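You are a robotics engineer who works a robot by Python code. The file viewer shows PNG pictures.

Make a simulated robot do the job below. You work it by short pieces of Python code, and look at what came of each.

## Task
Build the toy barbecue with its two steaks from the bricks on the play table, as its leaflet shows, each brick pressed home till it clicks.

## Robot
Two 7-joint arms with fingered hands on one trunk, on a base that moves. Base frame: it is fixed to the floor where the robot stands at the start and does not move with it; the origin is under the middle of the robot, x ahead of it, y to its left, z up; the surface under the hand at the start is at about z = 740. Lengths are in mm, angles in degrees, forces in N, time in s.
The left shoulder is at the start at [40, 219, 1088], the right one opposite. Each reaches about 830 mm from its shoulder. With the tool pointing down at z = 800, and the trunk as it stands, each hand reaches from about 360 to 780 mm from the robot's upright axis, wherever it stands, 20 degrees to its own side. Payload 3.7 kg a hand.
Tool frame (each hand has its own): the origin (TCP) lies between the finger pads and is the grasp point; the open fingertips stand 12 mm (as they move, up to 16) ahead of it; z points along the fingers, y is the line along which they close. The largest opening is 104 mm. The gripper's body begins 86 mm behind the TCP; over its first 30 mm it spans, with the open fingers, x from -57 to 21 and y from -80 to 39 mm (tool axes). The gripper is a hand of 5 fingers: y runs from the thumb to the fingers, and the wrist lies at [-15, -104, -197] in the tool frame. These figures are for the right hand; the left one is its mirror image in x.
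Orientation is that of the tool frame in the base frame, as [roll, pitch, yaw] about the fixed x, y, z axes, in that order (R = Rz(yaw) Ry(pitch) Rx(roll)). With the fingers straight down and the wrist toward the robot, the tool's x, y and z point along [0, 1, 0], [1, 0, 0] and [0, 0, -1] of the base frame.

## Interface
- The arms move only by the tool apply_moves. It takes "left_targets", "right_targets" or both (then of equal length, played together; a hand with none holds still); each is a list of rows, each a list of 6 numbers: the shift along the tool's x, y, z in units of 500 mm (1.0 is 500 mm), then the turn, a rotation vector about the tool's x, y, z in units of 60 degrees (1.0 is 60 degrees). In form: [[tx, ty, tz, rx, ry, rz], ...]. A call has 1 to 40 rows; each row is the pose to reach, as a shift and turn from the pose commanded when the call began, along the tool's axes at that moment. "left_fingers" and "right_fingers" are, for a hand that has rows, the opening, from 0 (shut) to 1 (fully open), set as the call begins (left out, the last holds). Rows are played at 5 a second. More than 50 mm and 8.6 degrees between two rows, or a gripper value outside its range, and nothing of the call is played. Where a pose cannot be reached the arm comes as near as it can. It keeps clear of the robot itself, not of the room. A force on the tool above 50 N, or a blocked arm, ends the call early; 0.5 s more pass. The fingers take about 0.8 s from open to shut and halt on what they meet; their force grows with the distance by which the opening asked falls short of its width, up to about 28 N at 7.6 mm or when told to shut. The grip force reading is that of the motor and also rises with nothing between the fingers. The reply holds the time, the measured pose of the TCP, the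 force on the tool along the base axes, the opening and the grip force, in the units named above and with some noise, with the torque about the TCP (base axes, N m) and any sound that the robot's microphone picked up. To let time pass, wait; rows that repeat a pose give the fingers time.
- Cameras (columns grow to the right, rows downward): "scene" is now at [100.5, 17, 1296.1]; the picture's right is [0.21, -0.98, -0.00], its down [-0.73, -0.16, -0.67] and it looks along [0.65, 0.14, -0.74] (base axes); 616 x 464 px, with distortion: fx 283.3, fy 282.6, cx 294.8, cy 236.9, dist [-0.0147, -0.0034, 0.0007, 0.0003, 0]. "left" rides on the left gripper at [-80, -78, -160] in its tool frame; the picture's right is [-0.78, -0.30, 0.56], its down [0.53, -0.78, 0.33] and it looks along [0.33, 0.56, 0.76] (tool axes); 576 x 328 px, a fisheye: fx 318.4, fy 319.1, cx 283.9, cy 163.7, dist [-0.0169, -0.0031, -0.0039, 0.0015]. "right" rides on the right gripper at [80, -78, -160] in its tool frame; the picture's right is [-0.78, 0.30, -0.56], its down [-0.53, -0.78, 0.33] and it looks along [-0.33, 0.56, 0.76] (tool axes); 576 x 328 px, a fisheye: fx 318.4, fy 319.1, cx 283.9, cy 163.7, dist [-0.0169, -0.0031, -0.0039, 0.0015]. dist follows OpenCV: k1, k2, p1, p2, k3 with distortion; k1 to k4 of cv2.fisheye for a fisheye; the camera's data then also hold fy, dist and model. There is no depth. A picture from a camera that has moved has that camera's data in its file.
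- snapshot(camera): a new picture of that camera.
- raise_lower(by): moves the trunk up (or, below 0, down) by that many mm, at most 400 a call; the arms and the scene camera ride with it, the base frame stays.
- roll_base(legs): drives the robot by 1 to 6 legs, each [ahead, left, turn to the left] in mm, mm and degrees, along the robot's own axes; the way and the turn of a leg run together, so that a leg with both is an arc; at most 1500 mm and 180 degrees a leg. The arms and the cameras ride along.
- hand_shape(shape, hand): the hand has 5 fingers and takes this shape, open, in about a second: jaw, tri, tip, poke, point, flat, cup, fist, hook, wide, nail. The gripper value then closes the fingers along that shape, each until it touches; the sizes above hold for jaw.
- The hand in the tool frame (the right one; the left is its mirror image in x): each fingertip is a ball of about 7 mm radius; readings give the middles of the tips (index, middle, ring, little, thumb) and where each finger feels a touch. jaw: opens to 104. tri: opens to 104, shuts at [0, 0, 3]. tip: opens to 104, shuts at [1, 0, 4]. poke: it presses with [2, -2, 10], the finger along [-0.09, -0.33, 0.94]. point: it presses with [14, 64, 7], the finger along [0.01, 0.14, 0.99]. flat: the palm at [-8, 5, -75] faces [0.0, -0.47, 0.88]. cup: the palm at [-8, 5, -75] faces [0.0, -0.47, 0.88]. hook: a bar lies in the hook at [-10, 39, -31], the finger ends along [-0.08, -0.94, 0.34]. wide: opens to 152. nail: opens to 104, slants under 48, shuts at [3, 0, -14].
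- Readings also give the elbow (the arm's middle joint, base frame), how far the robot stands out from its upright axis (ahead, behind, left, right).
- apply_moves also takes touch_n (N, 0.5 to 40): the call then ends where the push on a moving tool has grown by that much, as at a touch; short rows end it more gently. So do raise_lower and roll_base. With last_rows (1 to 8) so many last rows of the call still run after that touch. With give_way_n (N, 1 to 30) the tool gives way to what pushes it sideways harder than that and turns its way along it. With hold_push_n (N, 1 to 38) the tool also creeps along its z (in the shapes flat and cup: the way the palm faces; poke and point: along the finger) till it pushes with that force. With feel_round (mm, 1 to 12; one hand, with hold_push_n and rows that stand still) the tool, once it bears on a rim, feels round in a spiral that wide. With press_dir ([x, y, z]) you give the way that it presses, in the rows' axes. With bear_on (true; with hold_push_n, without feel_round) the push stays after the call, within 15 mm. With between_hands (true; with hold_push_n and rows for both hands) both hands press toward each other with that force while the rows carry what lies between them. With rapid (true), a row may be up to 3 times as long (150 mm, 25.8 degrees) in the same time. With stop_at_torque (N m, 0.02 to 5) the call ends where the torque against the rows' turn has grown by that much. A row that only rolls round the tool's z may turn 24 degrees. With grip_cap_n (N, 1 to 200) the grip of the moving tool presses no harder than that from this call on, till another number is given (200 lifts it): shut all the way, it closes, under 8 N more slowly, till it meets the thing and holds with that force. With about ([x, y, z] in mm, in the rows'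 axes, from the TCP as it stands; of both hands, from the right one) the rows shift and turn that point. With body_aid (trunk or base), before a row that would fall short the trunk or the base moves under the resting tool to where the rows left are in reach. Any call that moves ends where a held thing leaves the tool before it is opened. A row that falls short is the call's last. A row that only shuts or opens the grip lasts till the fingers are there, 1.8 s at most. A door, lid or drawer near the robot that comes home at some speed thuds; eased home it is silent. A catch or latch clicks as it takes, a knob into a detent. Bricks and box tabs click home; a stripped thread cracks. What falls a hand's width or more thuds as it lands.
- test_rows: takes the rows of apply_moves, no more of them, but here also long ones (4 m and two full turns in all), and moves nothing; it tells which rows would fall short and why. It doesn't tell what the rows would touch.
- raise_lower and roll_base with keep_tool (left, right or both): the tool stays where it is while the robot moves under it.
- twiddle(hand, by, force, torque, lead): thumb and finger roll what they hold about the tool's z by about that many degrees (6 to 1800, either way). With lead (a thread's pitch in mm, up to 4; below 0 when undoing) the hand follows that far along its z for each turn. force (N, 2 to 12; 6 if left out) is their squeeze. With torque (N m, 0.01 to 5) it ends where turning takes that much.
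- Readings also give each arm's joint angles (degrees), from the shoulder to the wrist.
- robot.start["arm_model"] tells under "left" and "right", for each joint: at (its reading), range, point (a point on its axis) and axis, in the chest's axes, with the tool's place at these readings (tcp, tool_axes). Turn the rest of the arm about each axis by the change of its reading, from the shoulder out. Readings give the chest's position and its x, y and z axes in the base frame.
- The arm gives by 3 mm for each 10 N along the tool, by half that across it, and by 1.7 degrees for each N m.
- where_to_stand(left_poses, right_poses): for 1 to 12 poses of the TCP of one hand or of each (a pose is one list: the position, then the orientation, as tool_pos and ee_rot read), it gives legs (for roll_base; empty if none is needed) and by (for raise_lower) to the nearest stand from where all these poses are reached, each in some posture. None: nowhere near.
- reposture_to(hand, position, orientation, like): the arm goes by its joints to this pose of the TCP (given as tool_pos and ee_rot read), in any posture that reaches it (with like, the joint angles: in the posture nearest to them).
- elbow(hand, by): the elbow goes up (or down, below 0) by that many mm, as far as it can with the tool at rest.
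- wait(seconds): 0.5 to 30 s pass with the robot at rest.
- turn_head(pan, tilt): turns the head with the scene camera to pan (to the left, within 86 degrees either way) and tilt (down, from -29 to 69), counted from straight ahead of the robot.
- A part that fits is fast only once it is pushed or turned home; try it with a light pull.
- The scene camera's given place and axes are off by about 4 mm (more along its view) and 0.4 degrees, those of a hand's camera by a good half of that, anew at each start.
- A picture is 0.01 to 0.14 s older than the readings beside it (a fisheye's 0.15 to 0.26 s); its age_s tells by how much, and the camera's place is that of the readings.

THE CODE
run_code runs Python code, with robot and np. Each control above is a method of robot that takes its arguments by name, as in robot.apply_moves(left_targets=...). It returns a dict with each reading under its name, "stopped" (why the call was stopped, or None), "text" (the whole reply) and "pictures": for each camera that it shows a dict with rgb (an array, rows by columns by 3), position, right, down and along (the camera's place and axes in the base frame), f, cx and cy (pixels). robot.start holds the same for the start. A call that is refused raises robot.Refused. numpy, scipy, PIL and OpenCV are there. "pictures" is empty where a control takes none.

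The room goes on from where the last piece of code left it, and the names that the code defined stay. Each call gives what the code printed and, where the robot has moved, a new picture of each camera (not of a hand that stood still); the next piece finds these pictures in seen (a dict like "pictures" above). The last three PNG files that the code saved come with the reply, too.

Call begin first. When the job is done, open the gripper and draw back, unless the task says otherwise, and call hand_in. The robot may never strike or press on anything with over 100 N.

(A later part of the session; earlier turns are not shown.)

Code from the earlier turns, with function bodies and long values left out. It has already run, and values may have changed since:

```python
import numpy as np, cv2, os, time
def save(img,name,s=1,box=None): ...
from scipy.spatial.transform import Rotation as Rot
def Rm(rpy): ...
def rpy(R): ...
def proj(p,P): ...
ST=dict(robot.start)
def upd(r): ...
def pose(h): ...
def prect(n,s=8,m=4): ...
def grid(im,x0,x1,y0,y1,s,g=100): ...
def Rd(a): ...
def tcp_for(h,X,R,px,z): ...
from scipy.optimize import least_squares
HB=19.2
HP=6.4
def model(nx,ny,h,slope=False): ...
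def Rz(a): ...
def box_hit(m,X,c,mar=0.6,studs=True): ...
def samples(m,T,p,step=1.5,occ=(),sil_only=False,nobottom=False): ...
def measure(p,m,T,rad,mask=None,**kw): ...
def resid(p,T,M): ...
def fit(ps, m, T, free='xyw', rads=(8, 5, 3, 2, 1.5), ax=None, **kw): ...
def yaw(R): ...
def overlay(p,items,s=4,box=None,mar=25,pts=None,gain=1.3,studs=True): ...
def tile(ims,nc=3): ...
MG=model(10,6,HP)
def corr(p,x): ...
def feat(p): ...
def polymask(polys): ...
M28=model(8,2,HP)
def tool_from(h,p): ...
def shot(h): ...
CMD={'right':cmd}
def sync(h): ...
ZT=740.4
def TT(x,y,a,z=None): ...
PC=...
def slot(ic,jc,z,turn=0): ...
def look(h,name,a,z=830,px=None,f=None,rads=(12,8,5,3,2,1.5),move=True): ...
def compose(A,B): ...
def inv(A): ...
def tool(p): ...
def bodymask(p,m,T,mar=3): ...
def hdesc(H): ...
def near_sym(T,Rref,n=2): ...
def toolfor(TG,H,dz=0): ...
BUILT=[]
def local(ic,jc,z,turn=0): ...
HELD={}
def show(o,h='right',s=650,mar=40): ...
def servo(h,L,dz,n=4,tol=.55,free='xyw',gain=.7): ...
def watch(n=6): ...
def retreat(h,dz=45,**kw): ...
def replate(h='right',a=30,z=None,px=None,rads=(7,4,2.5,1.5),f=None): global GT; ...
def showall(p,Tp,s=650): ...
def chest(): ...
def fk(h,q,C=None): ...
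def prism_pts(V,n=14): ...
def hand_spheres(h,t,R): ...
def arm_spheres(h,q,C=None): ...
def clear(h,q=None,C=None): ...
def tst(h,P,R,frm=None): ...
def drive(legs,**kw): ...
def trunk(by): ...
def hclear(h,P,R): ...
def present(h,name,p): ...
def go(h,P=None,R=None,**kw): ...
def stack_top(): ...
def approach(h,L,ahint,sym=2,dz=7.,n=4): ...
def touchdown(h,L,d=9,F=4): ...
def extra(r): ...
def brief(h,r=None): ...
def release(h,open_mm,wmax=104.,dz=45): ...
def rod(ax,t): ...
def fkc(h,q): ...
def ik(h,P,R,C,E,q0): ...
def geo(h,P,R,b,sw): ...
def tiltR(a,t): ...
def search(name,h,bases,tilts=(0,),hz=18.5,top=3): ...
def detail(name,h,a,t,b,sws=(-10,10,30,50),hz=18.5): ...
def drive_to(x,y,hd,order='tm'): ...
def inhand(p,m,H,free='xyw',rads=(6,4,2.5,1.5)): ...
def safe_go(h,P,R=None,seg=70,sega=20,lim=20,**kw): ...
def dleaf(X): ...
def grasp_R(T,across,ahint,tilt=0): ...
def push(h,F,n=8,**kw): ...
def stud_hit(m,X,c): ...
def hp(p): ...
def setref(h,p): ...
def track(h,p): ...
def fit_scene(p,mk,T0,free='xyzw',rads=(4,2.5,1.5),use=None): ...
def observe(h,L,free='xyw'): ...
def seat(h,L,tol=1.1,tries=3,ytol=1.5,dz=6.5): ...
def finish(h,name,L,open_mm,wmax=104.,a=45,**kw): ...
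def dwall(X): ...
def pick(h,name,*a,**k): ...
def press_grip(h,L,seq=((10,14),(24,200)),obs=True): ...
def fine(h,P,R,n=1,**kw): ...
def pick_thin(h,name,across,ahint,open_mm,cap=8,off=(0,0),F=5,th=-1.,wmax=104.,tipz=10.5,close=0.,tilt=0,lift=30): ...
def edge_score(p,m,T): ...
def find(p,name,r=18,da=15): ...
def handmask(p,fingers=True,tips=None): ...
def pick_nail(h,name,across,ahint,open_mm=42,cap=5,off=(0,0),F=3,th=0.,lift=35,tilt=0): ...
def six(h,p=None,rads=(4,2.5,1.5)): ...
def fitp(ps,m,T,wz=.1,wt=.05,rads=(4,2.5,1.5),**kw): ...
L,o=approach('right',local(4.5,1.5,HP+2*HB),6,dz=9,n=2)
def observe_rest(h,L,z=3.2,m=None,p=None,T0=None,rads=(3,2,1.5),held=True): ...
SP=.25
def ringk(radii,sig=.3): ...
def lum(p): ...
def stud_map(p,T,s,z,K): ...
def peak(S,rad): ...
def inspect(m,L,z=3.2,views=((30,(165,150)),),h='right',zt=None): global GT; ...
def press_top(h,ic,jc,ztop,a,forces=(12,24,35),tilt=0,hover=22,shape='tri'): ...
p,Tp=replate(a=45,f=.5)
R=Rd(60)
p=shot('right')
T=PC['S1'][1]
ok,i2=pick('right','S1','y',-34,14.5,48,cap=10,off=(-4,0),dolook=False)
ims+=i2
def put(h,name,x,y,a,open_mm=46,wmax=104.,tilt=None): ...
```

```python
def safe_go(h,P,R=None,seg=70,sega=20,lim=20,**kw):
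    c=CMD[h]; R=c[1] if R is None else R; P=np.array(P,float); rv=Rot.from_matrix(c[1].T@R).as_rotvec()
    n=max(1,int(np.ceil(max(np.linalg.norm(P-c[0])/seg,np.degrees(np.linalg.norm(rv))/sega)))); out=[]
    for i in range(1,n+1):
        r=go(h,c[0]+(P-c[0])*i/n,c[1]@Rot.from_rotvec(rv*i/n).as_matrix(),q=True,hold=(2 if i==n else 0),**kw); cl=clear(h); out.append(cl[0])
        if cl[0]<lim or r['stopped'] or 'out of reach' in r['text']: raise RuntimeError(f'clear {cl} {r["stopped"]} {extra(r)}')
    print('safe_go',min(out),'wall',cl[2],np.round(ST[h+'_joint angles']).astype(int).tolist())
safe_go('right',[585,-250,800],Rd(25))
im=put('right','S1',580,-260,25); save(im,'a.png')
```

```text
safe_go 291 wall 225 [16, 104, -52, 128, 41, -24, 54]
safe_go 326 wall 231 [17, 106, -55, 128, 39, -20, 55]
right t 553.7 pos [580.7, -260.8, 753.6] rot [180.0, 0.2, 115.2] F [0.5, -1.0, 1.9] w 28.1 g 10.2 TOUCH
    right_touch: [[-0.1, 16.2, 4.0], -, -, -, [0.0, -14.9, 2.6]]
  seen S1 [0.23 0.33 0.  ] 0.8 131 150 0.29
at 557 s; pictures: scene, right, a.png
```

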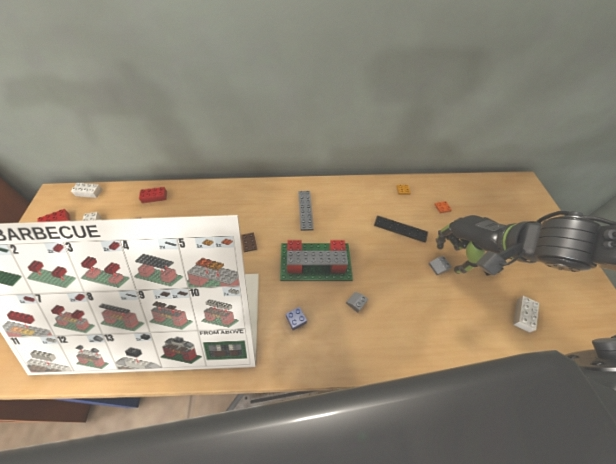

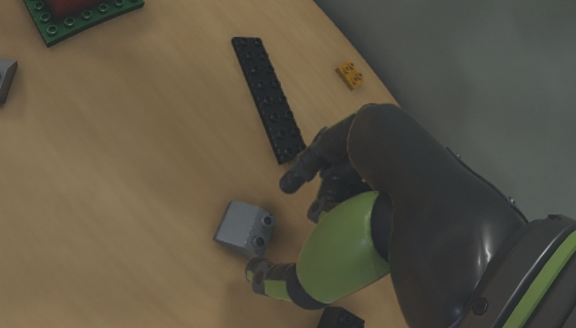

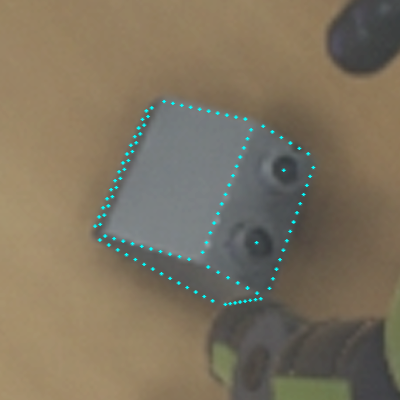

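```python
safe_go('right',[660,-120,860],Rd(70))
upd(robot.hand_shape(shape='nail',hand='right')); sync('right')
ims=[look('right','grey1',85,z=815,px=(205,150),f=42/104)]
ok,i2=pick_nail('right','grey1','y',97,off=(1.2,0)); print(ok); ims+=i2; save(tile(ims,4),'a.png')
```

```text
safe_go 287 wall 143 [31, 61, -25, 108, 85, -72, -27]
right t 564.8 pos [764.6, -7.6, 816.4] rot [-179.8, 0.1, 175.1] F [0.3, 0.1, 0.0] w 42.4 g 0.1 
grey1 [716.53  51.75 740.4 ] 7.6 moved [-1.89 -1.21  0.  ] 291 0.05
grasp [716.83  51.79 733.8 ] 97.6 (173, 64)
safe_go 182 wall 67 [50, 26, -43, 70, 78, -78, -58]
  seen grey1 [1.82 1.46 0.  ] 0.3 175 285 0.18
  seen grey1 [2.   3.05 0.  ] 0.0 163 283 0.15
right t 571.1 pos [718.6, 53.5, 734.2] rot [-180.0, 0.0, -172.1] F [-0.1, -0.1, 2.0] w 41.6 g 0.1 TOUCH
    right_touch: [[5.0, 25.4, -5.7], -, -, -, -]
  seen grey1 [1.84 2.57 0.  ] 0.1 160 282 0.18
 push 3 z [718.4, 53.4, 734.5] 734.2 F [0.8, -0.4, 1.9] T [0.07, -0.01, 0.0]  right_touch: [[6.1, 24.7, -5.4], -, -, -, -]
 push 3 z [719.0, 53.2, 734.2] 733.9 F [-0.5, -0.7, 1.7] T [0.02, 0.04, 0.01]  right_touch: [[1.2, 15.1, -10.0], -, -, -, [0.3, -16.2, -10.2]]
[[2.7, 20.3, -14.1], [-8.7, -2.8, -56.9], [-25.4, -5.5, -64.1], [-37.5, -5.7, -68.2], [1.8, -22.4, -15.3]] 26.7 5.4
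  seen grey1 [0.03 0.48 0.  ] 0.6 69 282 0.05
right t 577.7 pos [718.9, 53.7, 767.6] rot [-179.7, -0.2, -171.9] F [1.0, 0.2, -0.3] w 25.5 g 5.2 
    right_touch: [[0.5, 15.6, -9.8], -, -, -, [-0.2, -17.6, -8.6]]
[[3.1, 20.3, -12.6], [-8.7, -2.8, -56.9], [-25.4, -5.5, -64.1], [-37.5, -5.7, -68.2], [1.8, -22.4, -15.3]]
H [ 1.17 -0.77 -6.35] [   0.04   -0.04 -179.88] 0.17
H [-0.63  8.27  9.69] [  20.39   -3.99 -179.42] 0.06 world [20.25 -3.72  8.7 ]
True
at 578 s; pictures: scene, right, a.png
```

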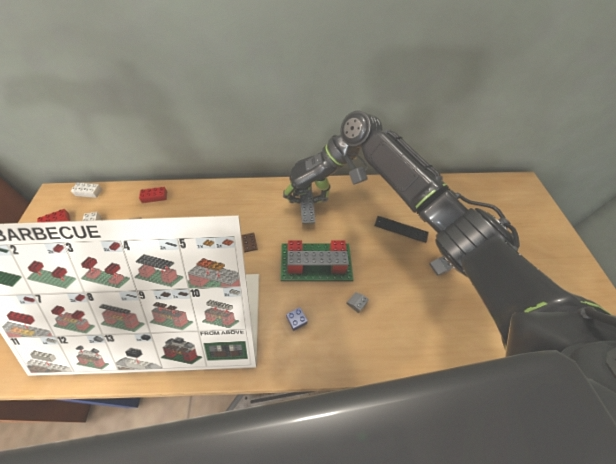

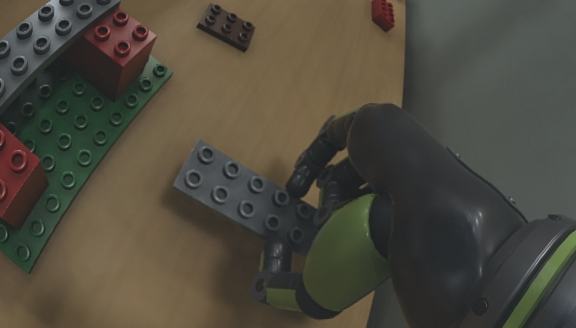

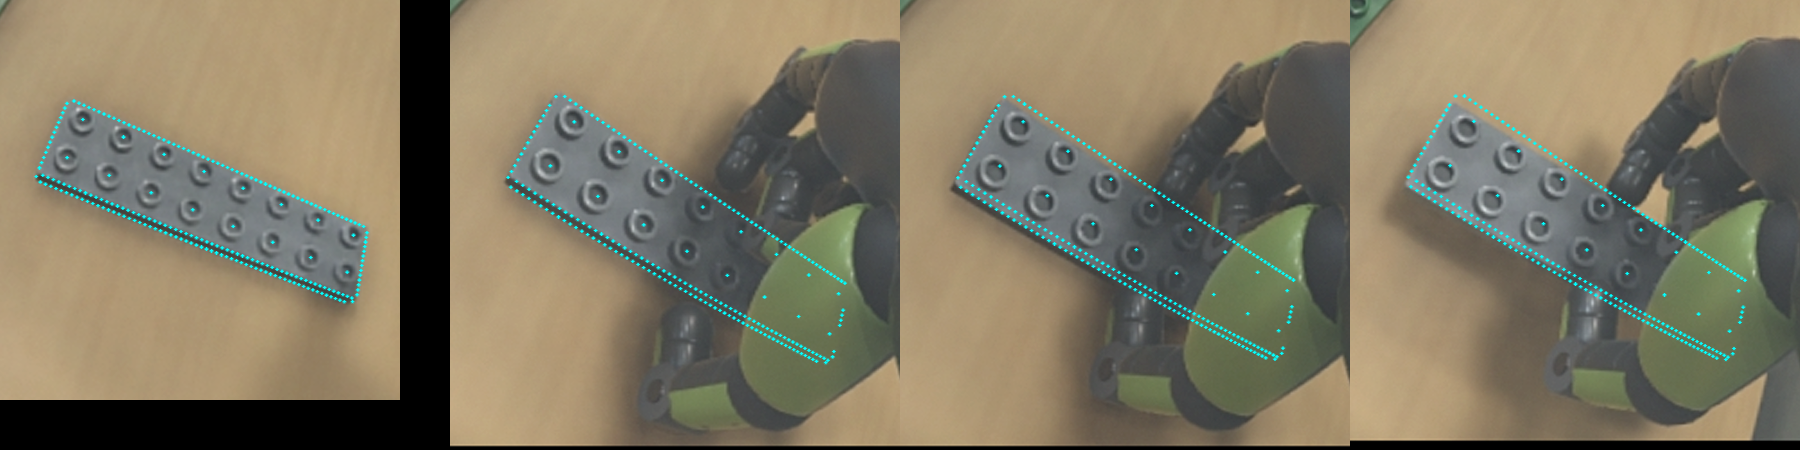

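```python
def inhand_ms(h,p,z=None,wz=.15,wt=.02,pitch=(-4,0,4),dxy=(-2,0,2),setr=True):
    m,H=HELD[h]; q=dict(p,mask=handmask(p,False)); feat(q); out=[]
    if z is not None: H=(np.r_[H[0][:2],z],H[1])
    for dy in dxy:
        for pt in pitch:
            H0=(H[0]+[0,dy,0],Rm([0,pt,0])@H[1]); T,inf=fitp([q],m,compose(tool(p),H0),wz,wt,rads=(4,2.5,1.5))
            M=measure(q,m,T,1.5); r_=np.abs(resid(q,T,dict(M,w=1)))
            out.append((float((M['w']*np.exp(-.5*(r_/.5)**2)).sum()),T,inf))
    out.sort(key=lambda x:-x[0])
    for s_,T,inf in out[:3]: print('  %.1f'%s_,compose(inv(tool(p)),T)[0],rpy(T[1]),inf)
    H=compose(inv(tool(p)),out[0][1]); HELD[h]=(m,H)
    if setr: setref(h,p)
    return overlay(p,[(m,out[0][1])],s=600,mar=15)
go('right',f=0,grip_cap_n=7,hold=3,q=True)
p=shot('right'); im=inhand_ms('right',p,z=-6.8); save(im,'a.png')
```

```text
87.7 [ 1.4  -0.56 -6.71] [-10.22  -5.03   6.72] {'n': 100, 'med': 0.06}
  87.7 [ 1.41 -0.57 -6.71] [-10.28  -4.87   6.79] {'n': 100, 'med': 0.06}
  87.7 [ 1.42 -0.57 -6.71] [-10.31  -4.78   6.83] {'n': 101, 'med': 0.07}
at 579 s; pictures: scene, a.png
```

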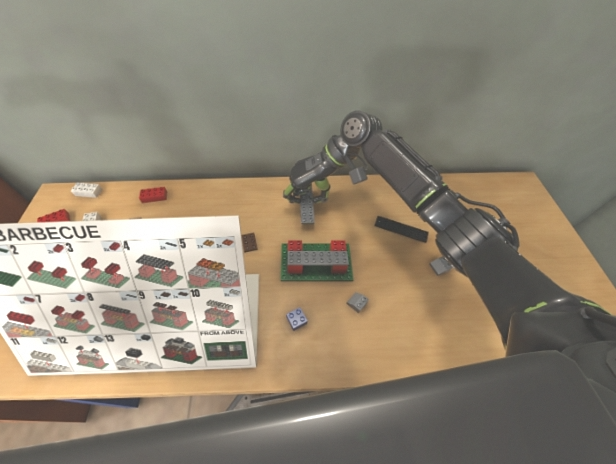

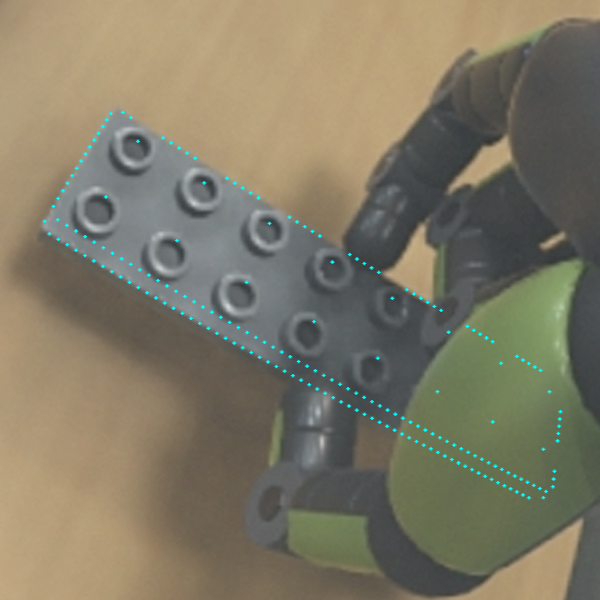

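```python
K42=ringk([4.2,2.9],.35)
def stud_pts(p,m,T,mask,rad=2.6):
    X=[];Q=[]
    for s_ in m['st']:
        c=np.r_[s_,m['h']+2.9]; ring=np.array([c+[5*np.cos(t),5*np.sin(t),0] for t in np.linspace(0,6.28,9)]); ij=proj(p,ring@T[1].T+T[0]).round().astype(int)
        if ij.min()<3 or ij[:,0].max()>572 or ij[:,1].max()>324 or mask[ij[:,1],ij[:,0]].sum()>1: continue
        k=peak(stud_map(p,T,s_,c[2],K42),rad)
        if k and k[1]>.008: X.append(c); Q.append(proj(p,(c+np.r_[k[0],0])@T[1].T+T[0])[0])
    return np.array(X).reshape(-1,3),np.array(Q).reshape(-1,2)
def fit_hand(p,m,H,Hprior,w=(.15,.15,.02),rads=(4,2.5,1.5),ws=.5):
    q=dict(p,mask=handmask(p,False)); feat(q); lum(q); Tt=tool(p); x=np.zeros(6)
    Hx=lambda x:(H[0]+x[:3],Rot.from_rotvec(x[3:],degrees=True).as_matrix()@H[1])
    for rad in rads:
        T=compose(Tt,Hx(x)); M=measure(q,m,T,rad); X,Q=stud_pts(q,m,T,q['mask']); n=len(M['w'])
        def f(x):
            Hh=Hx(x); T=compose(Tt,Hh); rv=Rot.from_matrix(Hh[1]@Hprior[1].T).as_rotvec(degrees=True)
            e=(proj(q,X@T[1].T+T[0])-Q).ravel()*ws if len(X) else np.zeros(0)
            return np.concatenate([resid(q,T,M),np.tile(e,8),x*.02,np.full(n,(Hh[0][2]-Hprior[0][2])*w[0]),np.full(n,rv[0]*w[1]),np.full(n,rv[1]*w[2])])
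        s=least_squares(f,x,loss='cauchy',f_scale=max(.35,rad/5)); x=s.x
    T=compose(Tt,Hx(x)); r_=np.abs(resid(q,T,dict(M,w=1))); e=np.linalg.norm(proj(q,X@T[1].T+T[0])-Q,axis=1) if len(X) else np.zeros(0)
    return Hx(x),float((M['w']*np.exp(-.5*(r_/.5)**2)).sum()+5*np.exp(-.5*(e/1.)**2).sum()),dict(n=n,med=round(float(np.median(r_)),2),studs=len(X),se=round(float(np.median(e)),2) if len(e) else None)
def inhand_ms(h,p,Hprior,w=(.15,.15,.02),pitch=(-3,0,3),dy=(-1.5,0,1.5),s=600):
    m=HELD[h][0]; out=[fit_hand(p,m,(Hprior[0]+[0,y,0],Rm([0,pt,0])@Hprior[1]),Hprior,w) for y in dy for pt in pitch]; out.sort(key=lambda x:-x[1])
    for H,s_,inf in out[:2]: print('  %.1f'%s_,H[0],'tilt in tool',Rot.from_matrix(H[1]@Hprior[1].T).as_rotvec(degrees=True),inf)
    HELD[h]=(m,out[0][0]); setref(h,p)
    return overlay(p,[(m,compose(tool(p),out[0][0]))],s=s,mar=15)
HPR=(np.array([1.2,-1.6,-6.8]),Rm([180,0,0])@Rz(180))
im=inhand_ms('right',p,HPR); save(im,'a.png')
```

```text
119.1 [ 1.42 -1.5  -6.83] tilt in tool [ 0.43 -4.86  1.21] {'n': 133, 'med': 0.1, 'studs': 8, 'se': 0.27}
  118.9 [ 1.42 -1.5  -6.83] tilt in tool [ 0.44 -4.91  1.25] {'n': 132, 'med': 0.11, 'studs': 8, 'se': 0.3}
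at 579 s; pictures: a.png
```

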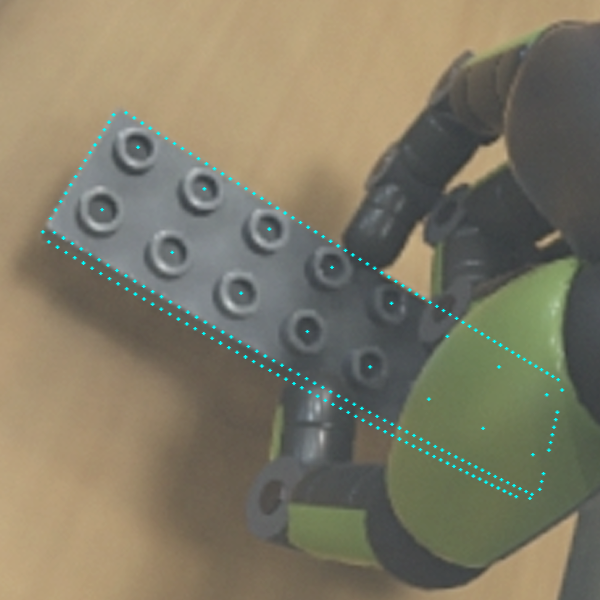

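```python
safe_go('right',[700,-20,840],Rd(60),seg=60); safe_go('right',[680,-90,850],Rd(15))
drive_to(110,30,8)
p=shot('right'); inhand_ms('right',p,(HPR[0],HELD['right'][1][1]),pitch=(0,),dy=(0,))
Lf=local(4.5,3.5,HP+2*HB); Lt=(Lf[0]+[0,.8,5.2],Rm([-8,0,0]))
L,o=approach('right',Lt,6,dz=5,n=3); print(clear('right'),rpy(CMD['right'][1]))
s4=shot('scene')
save(tile([show(o,mar=20),overlay(s4,[],s=650,box=(245,195,355,305))]),'a.png')
```

```text
safe_go 190 wall 86 [41, 42, -34, 102, 64, -75, -10]
safe_go 171 wall 114 [30, 48, -28, 121, 37, -87, 40]
drive clearance leaflet [234 171] wall [448 114]
base [109.3, 31.5, 7.8] t 586.8 None right_touch: [[-0.4, 16.3, -9.4], -, -, -, [0.5, -16.7, -7.5]]
  149.5 [ 1.06 -1.58 -6.87] tilt in tool [ 0.1  -2.7  -1.84] {'n': 138, 'med': 0.06, 'studs': 8, 'se': 0.34}
target [583.3   19.84 783.3 ] [-172.32   -7.42   93.76] (58, 192)
  err [-3.28  1.66 12.68] yaw 0.7 | ncc 0.92 edge [0.17 0.02] -0.0 | plate [566.82  17.07 740.92] -84.94 207 0.2
  err [0.4  0.89 4.36] yaw 0.2 | ncc 0.93 edge [0.25 0.04] 0.0 | plate [565.63  17.78 740.48] -84.71 214 0.24
  err [ 3.73 -0.65  6.07] yaw -1.9 | ncc 0.92 edge [0.36 0.09] 0.1 | plate [566.55  19.79 740.45] -85.07 264 0.24
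  err [-3.68 -0.83  3.92] yaw -1.9 | ncc 0.92 edge [0.29 0.18] 0.1 | plate [566.38  17.69 740.39] -84.93 189 0.23
(55, 18, 194) [-172.32   -7.42   94.66]
at 593 s; pictures: scene, right, left, a.png
```

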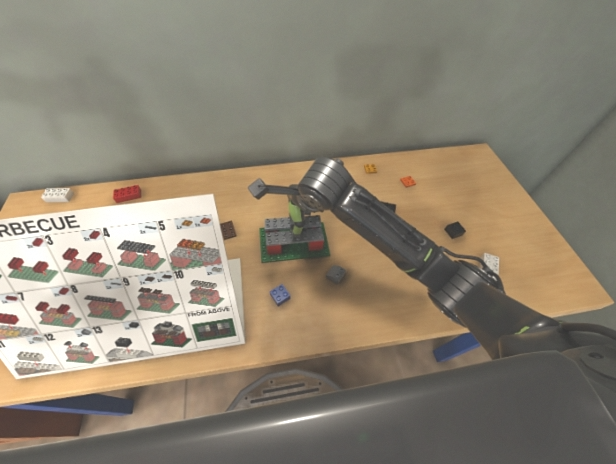

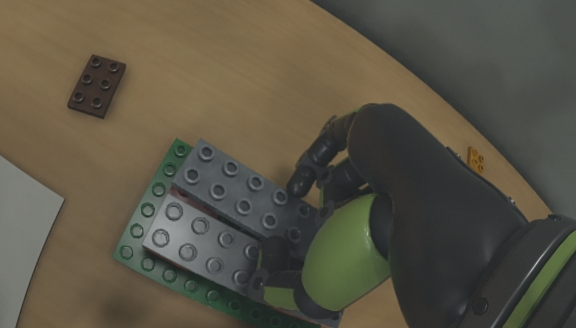

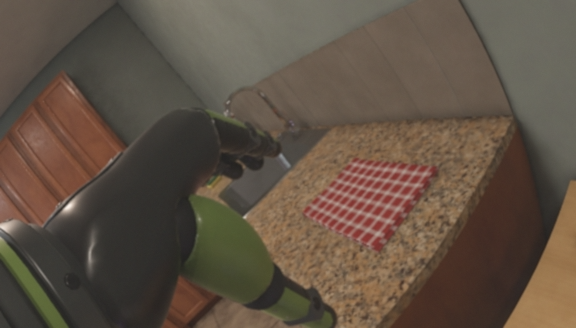

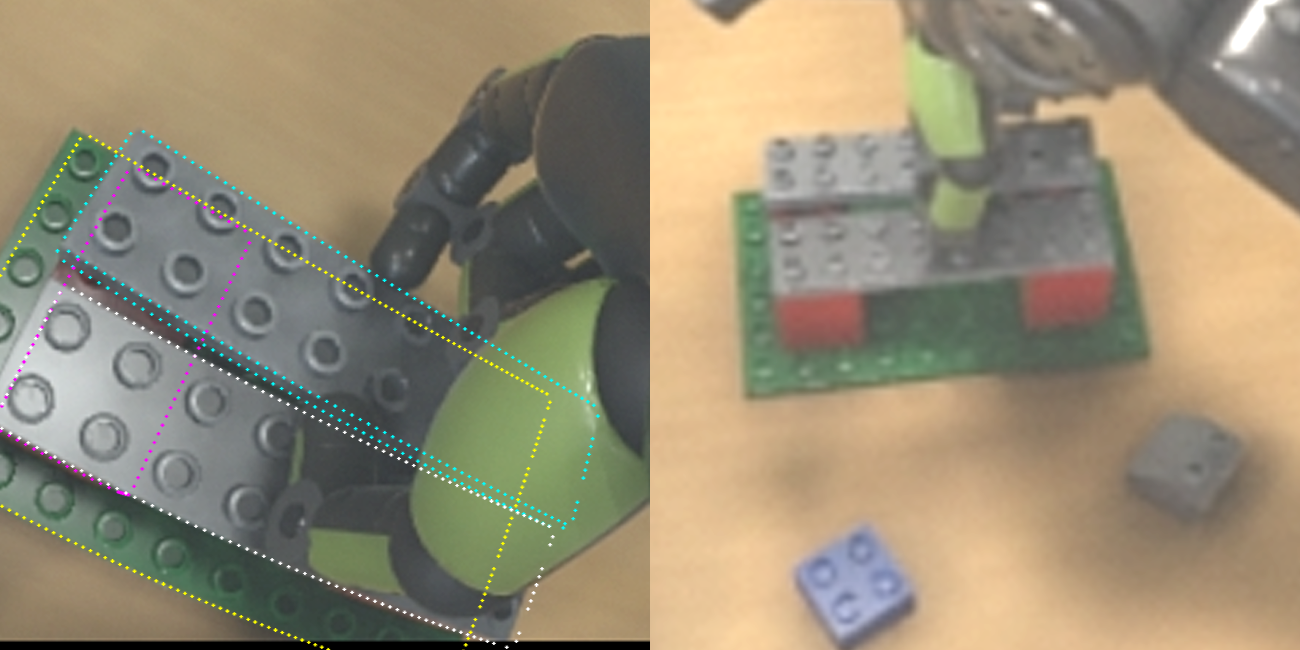

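```python
def fit_scene(p,mk,T0,free='xyzw',rads=(4,2.5,1.5),use=None):
    items=[(MG,(np.zeros(3),np.eye(3)))]+[(m,L) for n,m,L in BUILT]
    q=dict(p,mask=mk); feat(q); lum(q); c=T0[1].T@(np.array(p['position'])-T0[0])
    # visible studs, in the plate's frame
    SX=[]
    for k,(m,L) in enumerate(items):
        for s_ in m['st']:
            X=np.array([np.r_[s_+d,m['h']+2.9] for d in([0,0],[4,0],[-4,0],[0,4],[0,-4])])@L[1].T+L[0]
            if not any(box_hit(m2,(X-L2[0])@L2[1],L2[1].T@(c-L2[0]),studs=False).any() for j,(m2,L2) in enumerate(items) if j!=k): SX.append(X[0])
    SX=np.array(SX).reshape(-1,3); ring=np.array([[5*np.cos(t),5*np.sin(t),0] for t in np.linspace(0,6.28,9)]); keep=[]
    for X in SX:
        ij=proj(p,(X+ring)@T0[1].T+T0[0]).round().astype(int); keep.append(ij.min()>6 and ij[:,0].max()<569 and ij[:,1].max()<321 and not mk[ij[:,1],ij[:,0]].any())
    SX=SX[np.array(keep,bool)]
    if len(SX)>26: SX=SX[np.argsort(-SX[:,2]+np.random.RandomState(0).rand(len(SX))*5)[:26]]
    T=T0
    if len(SX)>=4:   # coarse shift from the summed stud response
        best=(-9,0,0)
        for ox,oy in((-2.5,-2.5),(2.5,-2.5),(-2.5,2.5),(2.5,2.5)):
            S=sum(stud_map(q,T0,X[:2]+[ox,oy],X[2],K42) for X in SX[:12]); j,i=np.unravel_index(S.argmax(),S.shape); n=S.shape[0]//2
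            if S[j,i]>best[0]: best=(S[j,i],ox+(i-n)*SP,oy+(j-n)*SP)
        T=(T0[0]+T0[1]@np.array([best[1],best[2],0]),T0[1]); rads=(3,2,1.5)
    app=lambda T,x:(T[0]+x[:3],Rz(x[3])@T[1]); Xs=np.zeros((0,3));Q=np.zeros((0,2))
    for it,rad in enumerate(rads):
        W=[(m,compose(T,L)) for m,L in items]; Ms=[]
        for k,(m,L) in enumerate(items):
            M=measure(q,m,W[k][1],rad,occ=W[:k]+W[k+1:],sil_only=(k==0))
            if M is not None and len(M['X']): Ms.append(dict(M,X=M['X']@L[1].T+L[0]))
        M={k:np.concatenate([a[k] for a in Ms]) for k in Ms[0]}; n=len(M['w'])
        if it==0:
            pk=[(X,peak(stud_map(q,T,X[:2],X[2],K42),2.2)) for X in SX]; pk=[(X,k[0]) for X,k in pk if k and k[1]>.008]
            if pk: Xs=np.array([a for a,b in pk]); Q=proj(p,np.array([a+np.r_[b,0] for a,b in pk])@T[1].T+T[0])
        def f(x):
            t=app(T,x); e=(proj(p,Xs@t[1].T+t[0])-Q).ravel()*.4 if len(Xs) else np.zeros(0)
            return np.concatenate([resid(p,t,M),np.tile(e,5),x*.02,np.full(n,(t[0][2]-ZT)*.1)])
        s=least_squares(f,np.zeros(4),loss='cauchy',f_scale=max(.35,rad/5)); T=app(T,s.x)
    e=(proj(p,Xs@T[1].T+T[0])-Q) if len(Xs) else np.zeros((1,2))
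    return T,dict(n=(n,len(Xs)),med=(round(float(np.median(np.abs(s.fun[:n]))),2),np.median(e,0).round(1).tolist()))
t0=time.time(); o=observe('right',L); print(time.time()-t0); save(show(o,mar=45,s=800),'a.png')
```

```text
err [-0.52 -0.9   3.68] yaw -2.2 | ncc 0.92 edge [0.25 0.15] 0.1 | plate [566.2   20.76 740.63] -84.58 (244, 14) (0.32, [0.9, -0.3])
1.8072290420532227
at 593 s; pictures: a.png
```

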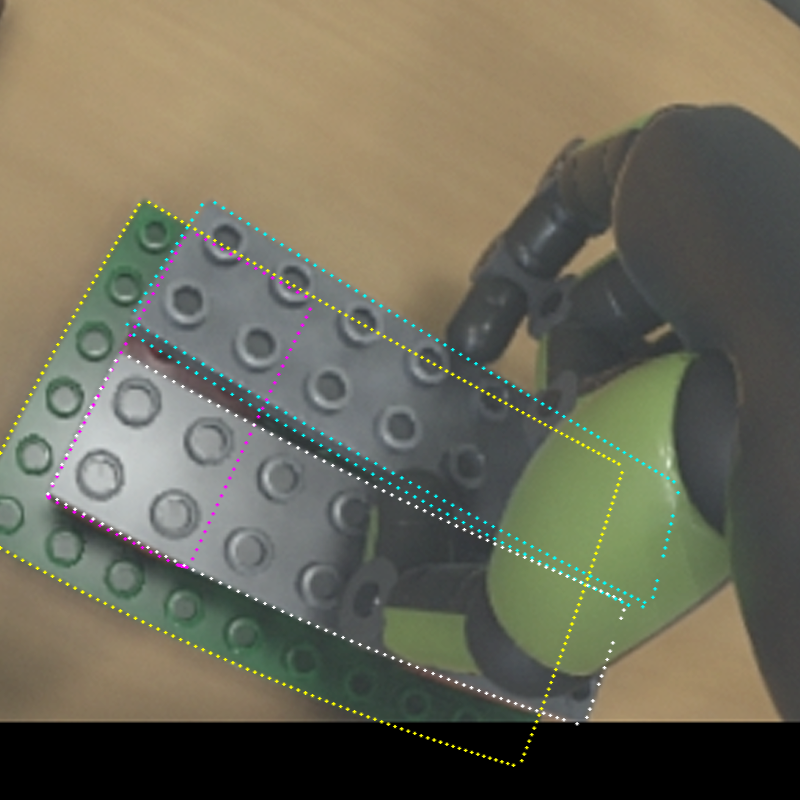

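```python
GT=(np.r_[o['Tp'][0][:2],ZT],o['Tp'][1])
p=shot('right'); inhand_ms('right',p,(HPR[0],HELD['right'][1][1]),pitch=(0,),dy=(0,))
o=servo('right',L,3.,n=4); print(o['rv'])
o=touchdown('right',L,d=6,F=1.5); print(o['rv'])
p=shot('right'); inhand_ms('right',p,(HPR[0],HELD['right'][1][1]),pitch=(0,),dy=(0,)); o=observe('right',L); print(o['rv'])
s4=shot('scene')
save(tile([show(o,mar=20),overlay(s4,[],s=650,box=(245,195,355,305))]),'a.png')
```

```text
140.7 [ 1.27 -1.66 -6.95] tilt in tool [-0.28 -1.65  0.69] {'n': 136, 'med': 0.16, 'studs': 8, 'se': 0.21}
  err [-0.21 -0.81  3.72] yaw -2.8 | ncc 1.00 edge [ 0.04 -0.04] -0.0 | plate [566.25  20.73 740.7 ] -84.49 (246, 16) (0.29, [0.8, -0.1])
  err [-0.59 -0.27  3.76] yaw 0.7 | ncc 1.00 edge [ 0.08 -0.05] -0.0 | plate [567.85  19.81 740.83] -84.97 (232, 15) (0.31, [0.1, -0.8])
  err [-0.19  1.55  1.85] yaw 2.6 | ncc 0.95 edge [-0.05 -0.11] -0.0 | plate [565.72  18.76 740.5 ] -84.36 (237, 14) (0.3, [-0.0, -0.2])
  err [-0.74 -0.41  2.82] yaw 0.8 | ncc 0.95 edge [ 0.15 -0.07] -0.0 | plate [566.73  17.43 740.72] -84.92 (235, 17) (0.35, [0.4, -0.4])
  err [-0.83 -0.51  3.99] yaw 0.9 | ncc 0.94 edge [ 0.27 -0.04] -0.0 | plate [567.09  16.46 741.52] -85.09 (155, 18) (0.2, [0.1, 0.0])
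[-1.65 -0.07  0.89]
right t 597.5 pos [583.3, 19.1, 784.0] rot [-171.8, -7.5, 93.5] F [0.5, 0.6, 2.0] w 25.9 g 6.8 TOUCH
    right_touch: [[-0.3, 15.6, -8.2], -, -, -, [-0.9, -16.7, -8.6]]
  err [-0.24 -0.79  0.91] yaw -0.4 | ncc 0.95 edge [-0.19 -0.05] -0.1 | plate [566.87  17.42 740.82] -85.18 (220, 18) (0.27, [0.4, -0.0])
[-1.62  0.01 -0.36]
  127.3 [ 0.34 -1.36 -6.71] tilt in tool [ 0.17  0.7  -0.28] {'n': 134, 'med': 0.19, 'studs': 7, 'se': 0.19}
  err [-0.41 -0.66  0.52] yaw -0.1 | ncc 1.00 edge [-0.09 -0.03] -0.0 | plate [566.85  17.43 740.8 ] -85.22 (215, 18) (0.27, [0.4, -0.1])
[-0.9   0.2  -0.11]
at 598 s; pictures: scene, right, a.png
```

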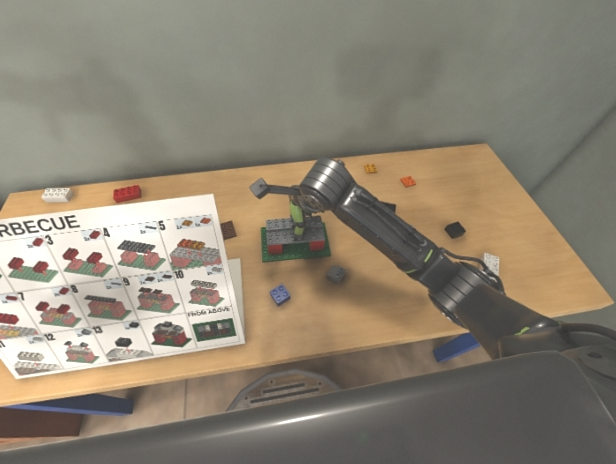

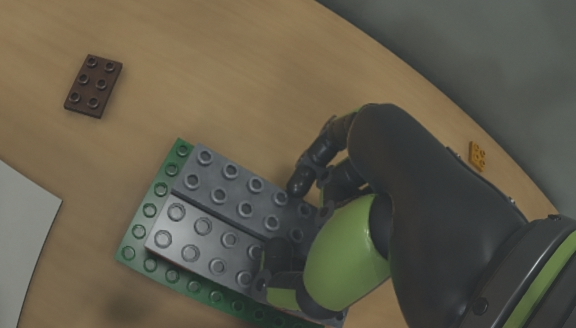

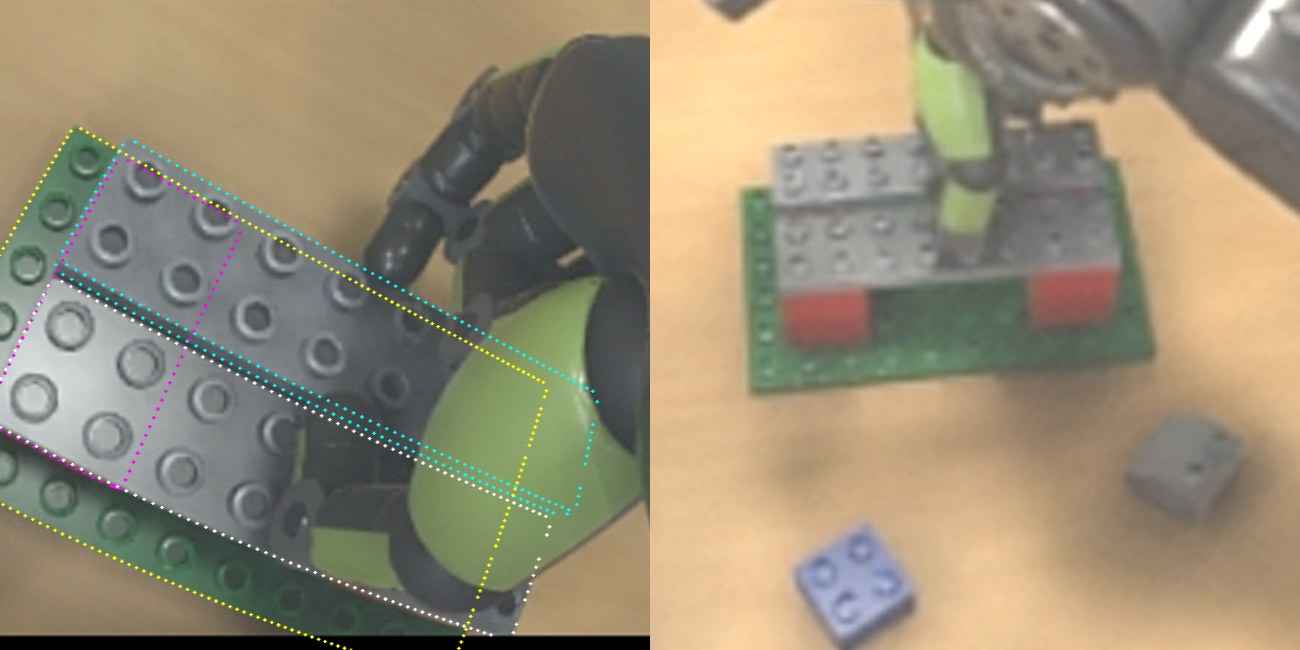

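```python
go('right',CMD['right'][0]+GT[1]@np.array([.2,.6,0]),hold=2,q=True); o=observe('right',L)
r=go('right',f=38/104,hold=4); p1=shot('right')
retreat('right',30,q=True)
Lf=near_sym(Lf,L[1]); o,ims=inspect(M28,Lf,views=((25,(175,150)),)); ims.insert(0,overlay(p1,[],s=600,box=(120,110,330,320))); save(tile(ims),'a.png')
```

```text
err [-0.13 -0.33  2.43] yaw 0.8 | ncc 0.97 edge [-0.01 -0.03] 0.0 | plate [567.4   17.76 740.66] -85.76 (227, 18) (0.28, [-0.0, -0.6])
right t 600.0 pos [585.0, 20.5, 784.8] rot [-171.9, -7.5, 93.5] F [-0.4, -1.2, -0.5] w 39.5 g 0.1 
  rest err [-9.86 -2.06  3.2 ] yaw 0.0 120 0.11 | plate [568.69  14.6  740.22] -85.48 (0.19, [0.2, -0.1])
   free [-9.96  0.38  3.18] [ 0.13 -1.01 -0.35] {'n': 169, 'med': 0.09}
at 603 s; pictures: scene, right, a.png
```

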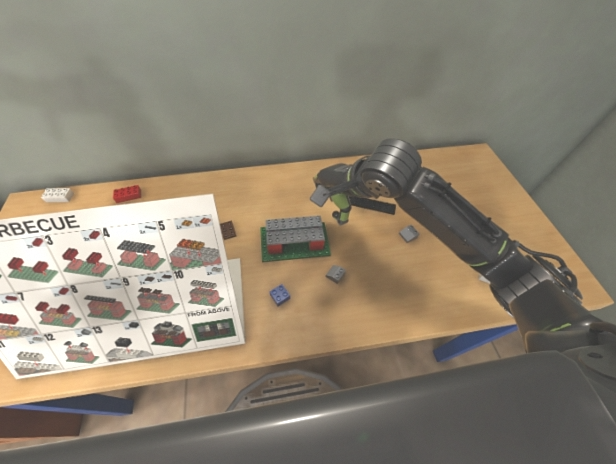

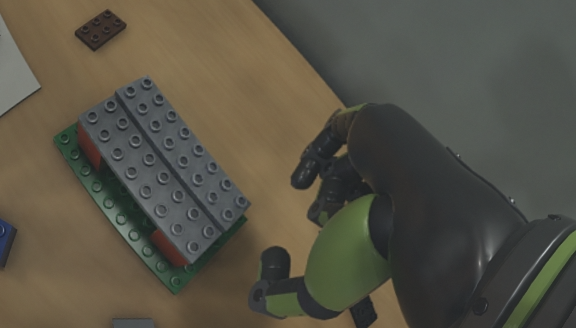

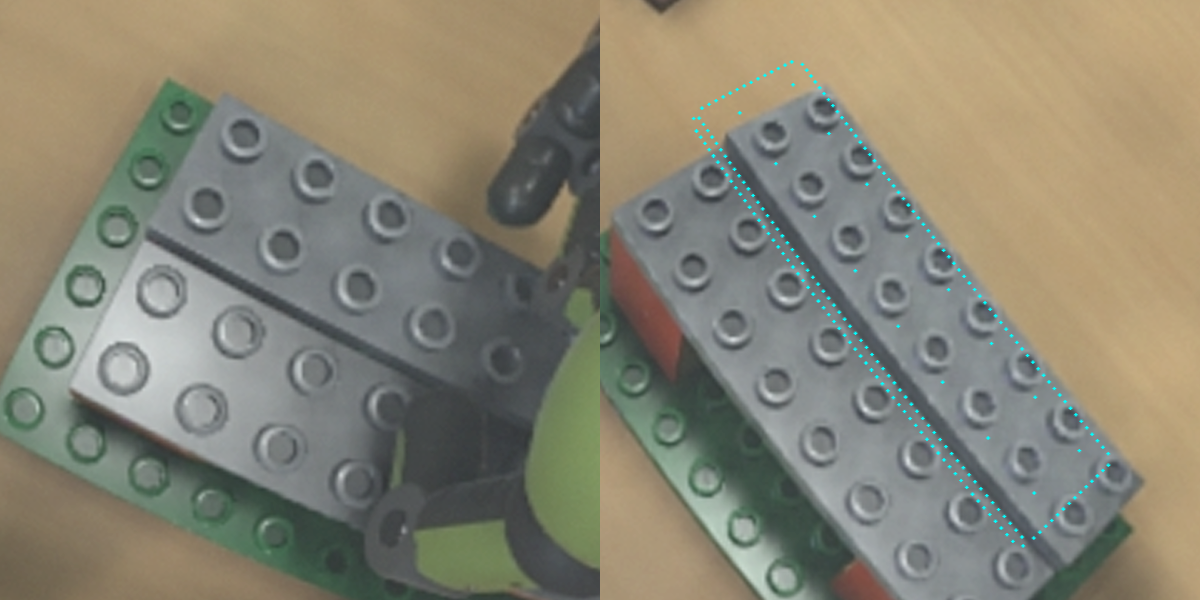

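```python
def fit_obj(p,mask,Tt,m,H,Hprior,w=(.15,.15,.02),rads=(4,2.5,1.5),ws=.5,occ=()):
    q=dict(p,mask=mask); feat(q); lum(q); x=np.zeros(6)
    Hx=lambda x:(H[0]+x[:3],Rot.from_rotvec(x[3:],degrees=True).as_matrix()@H[1])
    for rad in rads:
        T=compose(Tt,Hx(x)); M=measure(q,m,T,rad,occ=occ); X,Q=stud_pts(q,m,T,q['mask']); n=len(M['w'])
        def f(x):
            Hh=Hx(x); T=compose(Tt,Hh); rv=Rot.from_matrix(Hh[1]@Hprior[1].T).as_rotvec(degrees=True)
            e=(proj(q,X@T[1].T+T[0])-Q).ravel()*ws if len(X) else np.zeros(0)
            return np.concatenate([resid(q,T,M),np.tile(e,8),x*.02,np.full(n,(Hh[0][2]-Hprior[0][2])*w[0]),np.full(n,rv[0]*w[1]),np.full(n,rv[1]*w[2])])
        s=least_squares(f,x,loss='cauchy',f_scale=max(.35,rad/5)); x=s.x
    T=compose(Tt,Hx(x)); r_=np.abs(resid(q,T,dict(M,w=1))); e=np.linalg.norm(proj(q,X@T[1].T+T[0])-Q,axis=1) if len(X) else np.zeros(0)
    return Hx(x),float((M['w']*np.exp(-.5*(r_/.5)**2)).sum()+5*np.exp(-.5*(e/1.)**2).sum()),dict(n=n,med=round(float(np.median(r_)),2),studs=len(X),se=round(float(np.median(e)),2) if len(e) else None)
def rest(p,m,L,z=3.4,w=(.12,.1,.1),starts=((0,0),(2,0),(-2,0),(0,2),(0,-2))):
    global GT
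    Tp,inf2=fit_scene(p,handmask(p)|bodymask(p,m,compose(GT,(L[0]+[0,0,z],L[1])),5),GT); GT=(np.r_[Tp[0][:2],ZT],Tp[1])
    Hp=(L[0]+[0,0,z],L[1]); occ=[(mm,compose(Tp,l)) for n,mm,l in BUILT if l[0][2]+mm['h']>L[0][2]+1]
    out=[fit_obj(p,handmask(p),Tp,m,(Hp[0]+[a,b,0],Hp[1]),Hp,w,occ=occ) for a,b in starts]; H,s_,inf=max(out,key=lambda x:x[1])
    d=H[0]-L[0]; rv=Rot.from_matrix(H[1]@L[1].T).as_rotvec(degrees=True)
    print('  rest',d,'rot',rv,inf,'| plate',Tp[0],round(yaw(Tp[1]),2),inf2['med'])
    return dict(p=p,Tp=Tp,Tb=compose(Tp,H),dl=d,rv=rv)
def inspect(m,L,z=3.4,views=((25,(175,150)),),h='right',zt=None,**kw):
    ims=[]
    for a,px in views:
        R=Rd(a); TG=compose(GT,L); go(h,tcp_for(h,TG[0],R,px,zt or max(stack_top(),TG[0][2]+m['h'])+42),R,hold=3,q=True)
        o=rest(shot(h),m,L,z,**kw); ims.append(overlay(o['p'],[(m,o['Tb'])],s=500,mar=22))
    return o,ims
o=rest(o['p'],M28,Lf); save(overlay(o['p'],[(M28,o['Tb'])],s=600,mar=18),'a.png')
```

```text
rest [-0.38  0.68  3.71] rot [-3.63 -0.28  0.  ] {'n': 202, 'med': 0.17, 'studs': 16, 'se': 0.6} | plate [568.69  14.57 740.21] -85.49 (0.19, [0.0, -0.2])
at 603 s; pictures: a.png
```

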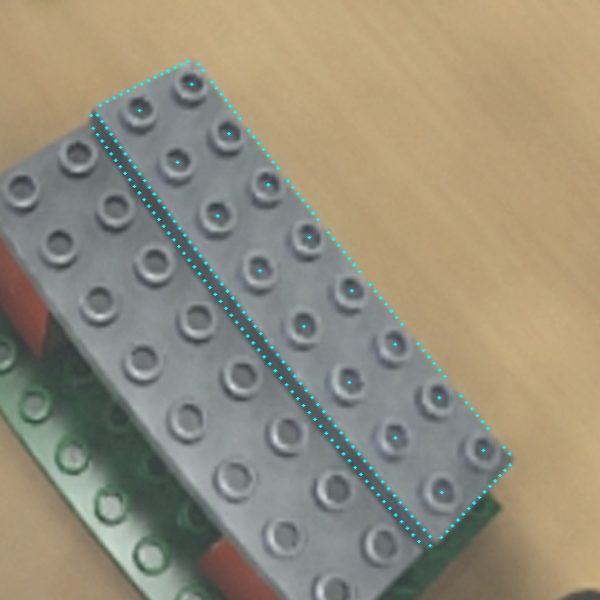

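```python
n=press_top('right',4.5,3.5,HP+2*HB+HP,20,forces=(8,16,26,36)); print('clicks',n)
go('right',f=.5,q=True)
o,ims=inspect(M28,Lf,z=0,views=((25,(185,130)),)); save(tile(ims),'a.png')
```

```text
right t 609.4 pos [583.9, 15.0, 808.9] rot [-179.8, 0.1, 110.1] F [0.3, 0.3, 1.3] w 34.1 g 6.6 TOUCH
    right_touch: [-, [-7.3, 4.2, 9.1], -, -, -]
  touch at [-0.61 -0.3   2.58]
 push 8 z [584.0, 17.4, 804.3] 803.1 F [1.0, 1.9, 7.0] T [-0.06, -0.01, -0.04]  right_touch: [[9.9, 22.9, 7.4], [-11.0, -6.4, 4.1], -, -, [-1.1, 1.0, 3.5]]
 push 16 z [585.6, 15.9, 802.9] 801.5 F [1.3, 0.3, 16.4] T [-0.05, 0.04, 0.03]  right_touch: [[9.8, 22.7, 7.2], [-11.1, -5.5, 3.2], -, -, [3.2, 2.1, 5.3]]
 push 26 z [585.0, 17.9, 802.1] 801.3 F [-2.7, -2.5, 26.8] T [-0.04, 0.07, 0.04]  right_touch: [[10.4, 22.0, 7.8], [-12.7, -6.8, 3.4], -, -, [4.1, 2.1, 6.7]]
 push 36 z [587.9, 18.3, 800.9] 799.4 F [0.3, -0.5, 33.9] T [-0.11, 0.04, 0.09]  right_touch: [[9.1, 18.8, 6.3], [-13.6, -9.4, 3.6], -, -, [4.9, 4.2, 6.4]] | heard: click
 push 3 z [585.1, 16.1, 802.2] 802.8 F [-0.3, -0.3, 2.3] T [-0.04, -0.01, 0.01] stopped in row 5 (right hand): the held thing left the tool; the commanded pose is now the measured one 
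clicks 1
  rest [-0.39  0.37  0.12] rot [-0.4  -0.44  0.  ] {'n': 185, 'med': 0.13, 'studs': 16, 'se': 0.17} | plate [571.49  20.01 740.91] -83.75 (0.18, [0.1, -0.0])
at 624 s; pictures: scene, right, a.png
```

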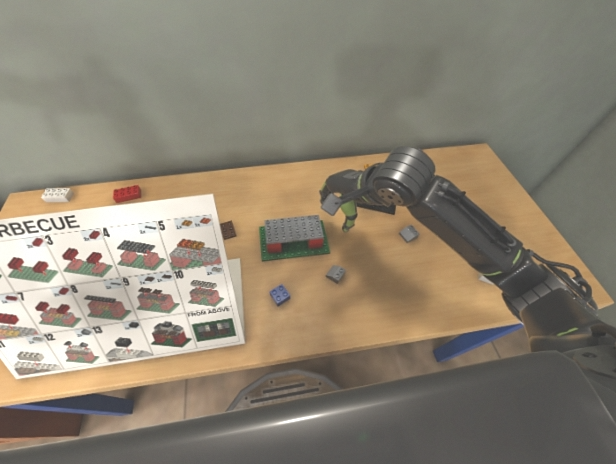

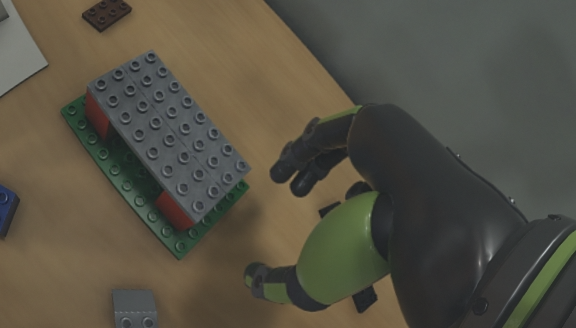

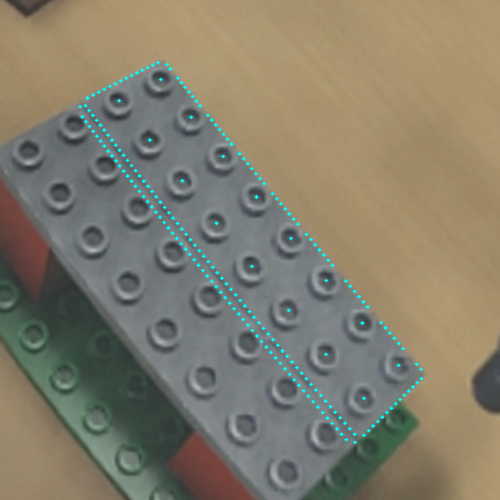

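```python
BUILT.append(('grey1',M28,Lf))
def hand_spheres(h,t,R):
    s=1 if h=='right' else -1
    S=[(80,-78,-160,32),(45,-85,-165,18),(-15,-104,-197,52),(-15,-70,-155,45),(-15,-35,-110,48),(-15,0,-75,45),(-15,22,-50,42),(0,-40,-50,25)]
    S=np.array(S,float); S[:,0]*=s
    return S[:,:3]@R.T+t,S[:,3]
def pick_nail(h,name,across,ahint,open_mm=42,cap=5,off=(0.5,0),F=3,th=0.,lift=35,tilt=0,wp=.04):
    m,T=PC[name]; R,a=grasp_R(T,across,ahint,tilt); R=R@Rm([th,0,0]); f=open_mm/104; s=1 if h=='right' else -1
    sh=Rd(a)@np.array([off[0],off[1],0])-R@np.array([1.5*s,0,-13.6]); P=T[0]+sh+[0,0,7]; print('grasp',P,round(a,1),hclear(h,P,R))
    safe_go(h,P+[0,0,38],R,f=f); p=shot(h); T2,ok=present(h,name,p)
    if not ok: return False,[overlay(p,[(m,T)],s=400,mar=35)]
    PC[name][1]=T2; R,a=grasp_R(T2,across,ahint,tilt); R=R@Rm([th,0,0]); fine(h,T2[0]+sh+[0,0,7+13],R)
    p=shot(h); T2,ok=present(h,name,p)
    if not ok: return False,[overlay(p,[(m,T)],s=400,mar=35)]
    e=(T2[0]+sh-p['tp'])*[1,1,0]
    r=go(h,CMD[h][0]+e*.7-[0,0,19],step=1.5,touch_n=2.5,q=True)
    p=shot(h); T2,ok=present(h,name,p); ims=[overlay(p,[(m,T2)],s=400,mar=30)]
    if not ok or p['tp'][2]>P[2]+3.5: print('high',p['tp'],P); return False,ims
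    PC[name][1]=T2
    push(h,F,n=5); r=push(h,F,n=12,grip_cap_n=cap,**{h+'_fingers':0.}); print(r[h+'_grip_width'],r[h+'_grasp_force'])
    pa=shot(h); H=compose(inv((np.r_[pa['tp'][:2],(pa['tp'][2]+p['tp'][2]+2*pose(h)[0][2])/4],pa['tR'])),T2); H=(np.array([H[0][0],-1.6,H[0][2]]),H[1])
    r=go(h,CMD[h][0]+[0,0,lift],step=8,hold=3); p=sync(h)
    if r['stopped']: return False,ims
    HELD[h]=(m,H); ims.append(inhand_ms(h,p,H,w=(.15,.15,wp),s=400))
    return True,ims
safe_go('right',[680,-250,850],Rd(10))
upd(robot.hand_shape(shape='nail',hand='right')); sync('right')
safe_go('right',[730,-330,815],Rd(15),f=42/104); p=shot('right')
ims=[find(p,'orange',r=9,da=15),find(p,'yellow',r=9,da=15)]
ok,i2=pick_nail('right','orange','x',18,tilt=7); print(ok); ims+=i2; save(tile(ims,4),'a.png')
```

```text
safe_go 195 wall 144 [31, 53, -20, 101, 48, -75, 20]
safe_go 361 wall 100 [36, 52, -20, 77, 59, -65, -6]
find orange [ 760.39 -304.22  740.4 ] 17.7 0.46 115 0.19
find yellow [ 813.58 -207.28  740.4 ] 4.9 0.43 94 0.14
grasp [ 760.19 -303.59  733.72] 17.7 (432, 63)
safe_go 372 wall 66 [42, 43, -22, 59, 64, -62, -18]
  seen orange [ 0.37 -1.45  0.  ] 0.1 74 120 0.11
  seen orange [-0.99  1.17  0.  ] 0.2 82 120 0.2
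right t 637.1 pos [760.9, -303.4, 733.9] rot [179.8, -6.9, 107.8] F [0.6, 0.3, 0.8] w 42.4 g 0.1 TOUCH
    right_touch: [-, -, -, -, [-1.8, -22.9, -7.0]]
  seen orange [-0.01  1.27  0.  ] -0.4 81 120 0.17
 push 3 z [761.2, -303.3, 733.8] 732.9 F [0.6, -0.4, 3.2] T [0.01, 0.04, 0.03]  right_touch: [[4.9, 25.1, -6.4], -, -, -, [-1.9, -22.5, -7.1]]
 push 3 z [761.0, -303.5, 733.6] 732.6 F [-0.3, -0.1, 3.0] T [0.0, 0.03, -0.01]  right_touch: [[1.2, 15.5, -10.8], -, -, -, [0.2, -17.6, -9.0]]
26.6 4.7
right t 642.6 pos [761.3, -303.1, 766.9] rot [-179.8, -7.2, 107.8] F [1.4, 0.5, -0.4] w 26.5 g 5.1 
    right_touch: [[1.2, 15.5, -10.9], -, -, -, [0.1, -16.8, -8.8]]
  45.1 [ 0.13 -1.61 -7.51] tilt in tool [ 0.05 -3.13  0.13] {'n': 41, 'med': 0.12, 'studs': 2, 'se': 0.41}
  45.1 [ 0.13 -1.61 -7.51] tilt in tool [ 0.05 -3.13  0.13] {'n': 41, 'med': 0.12, 'studs': 2, 'se': 0.4}
True
at 643 s; pictures: scene, right, a.png
```

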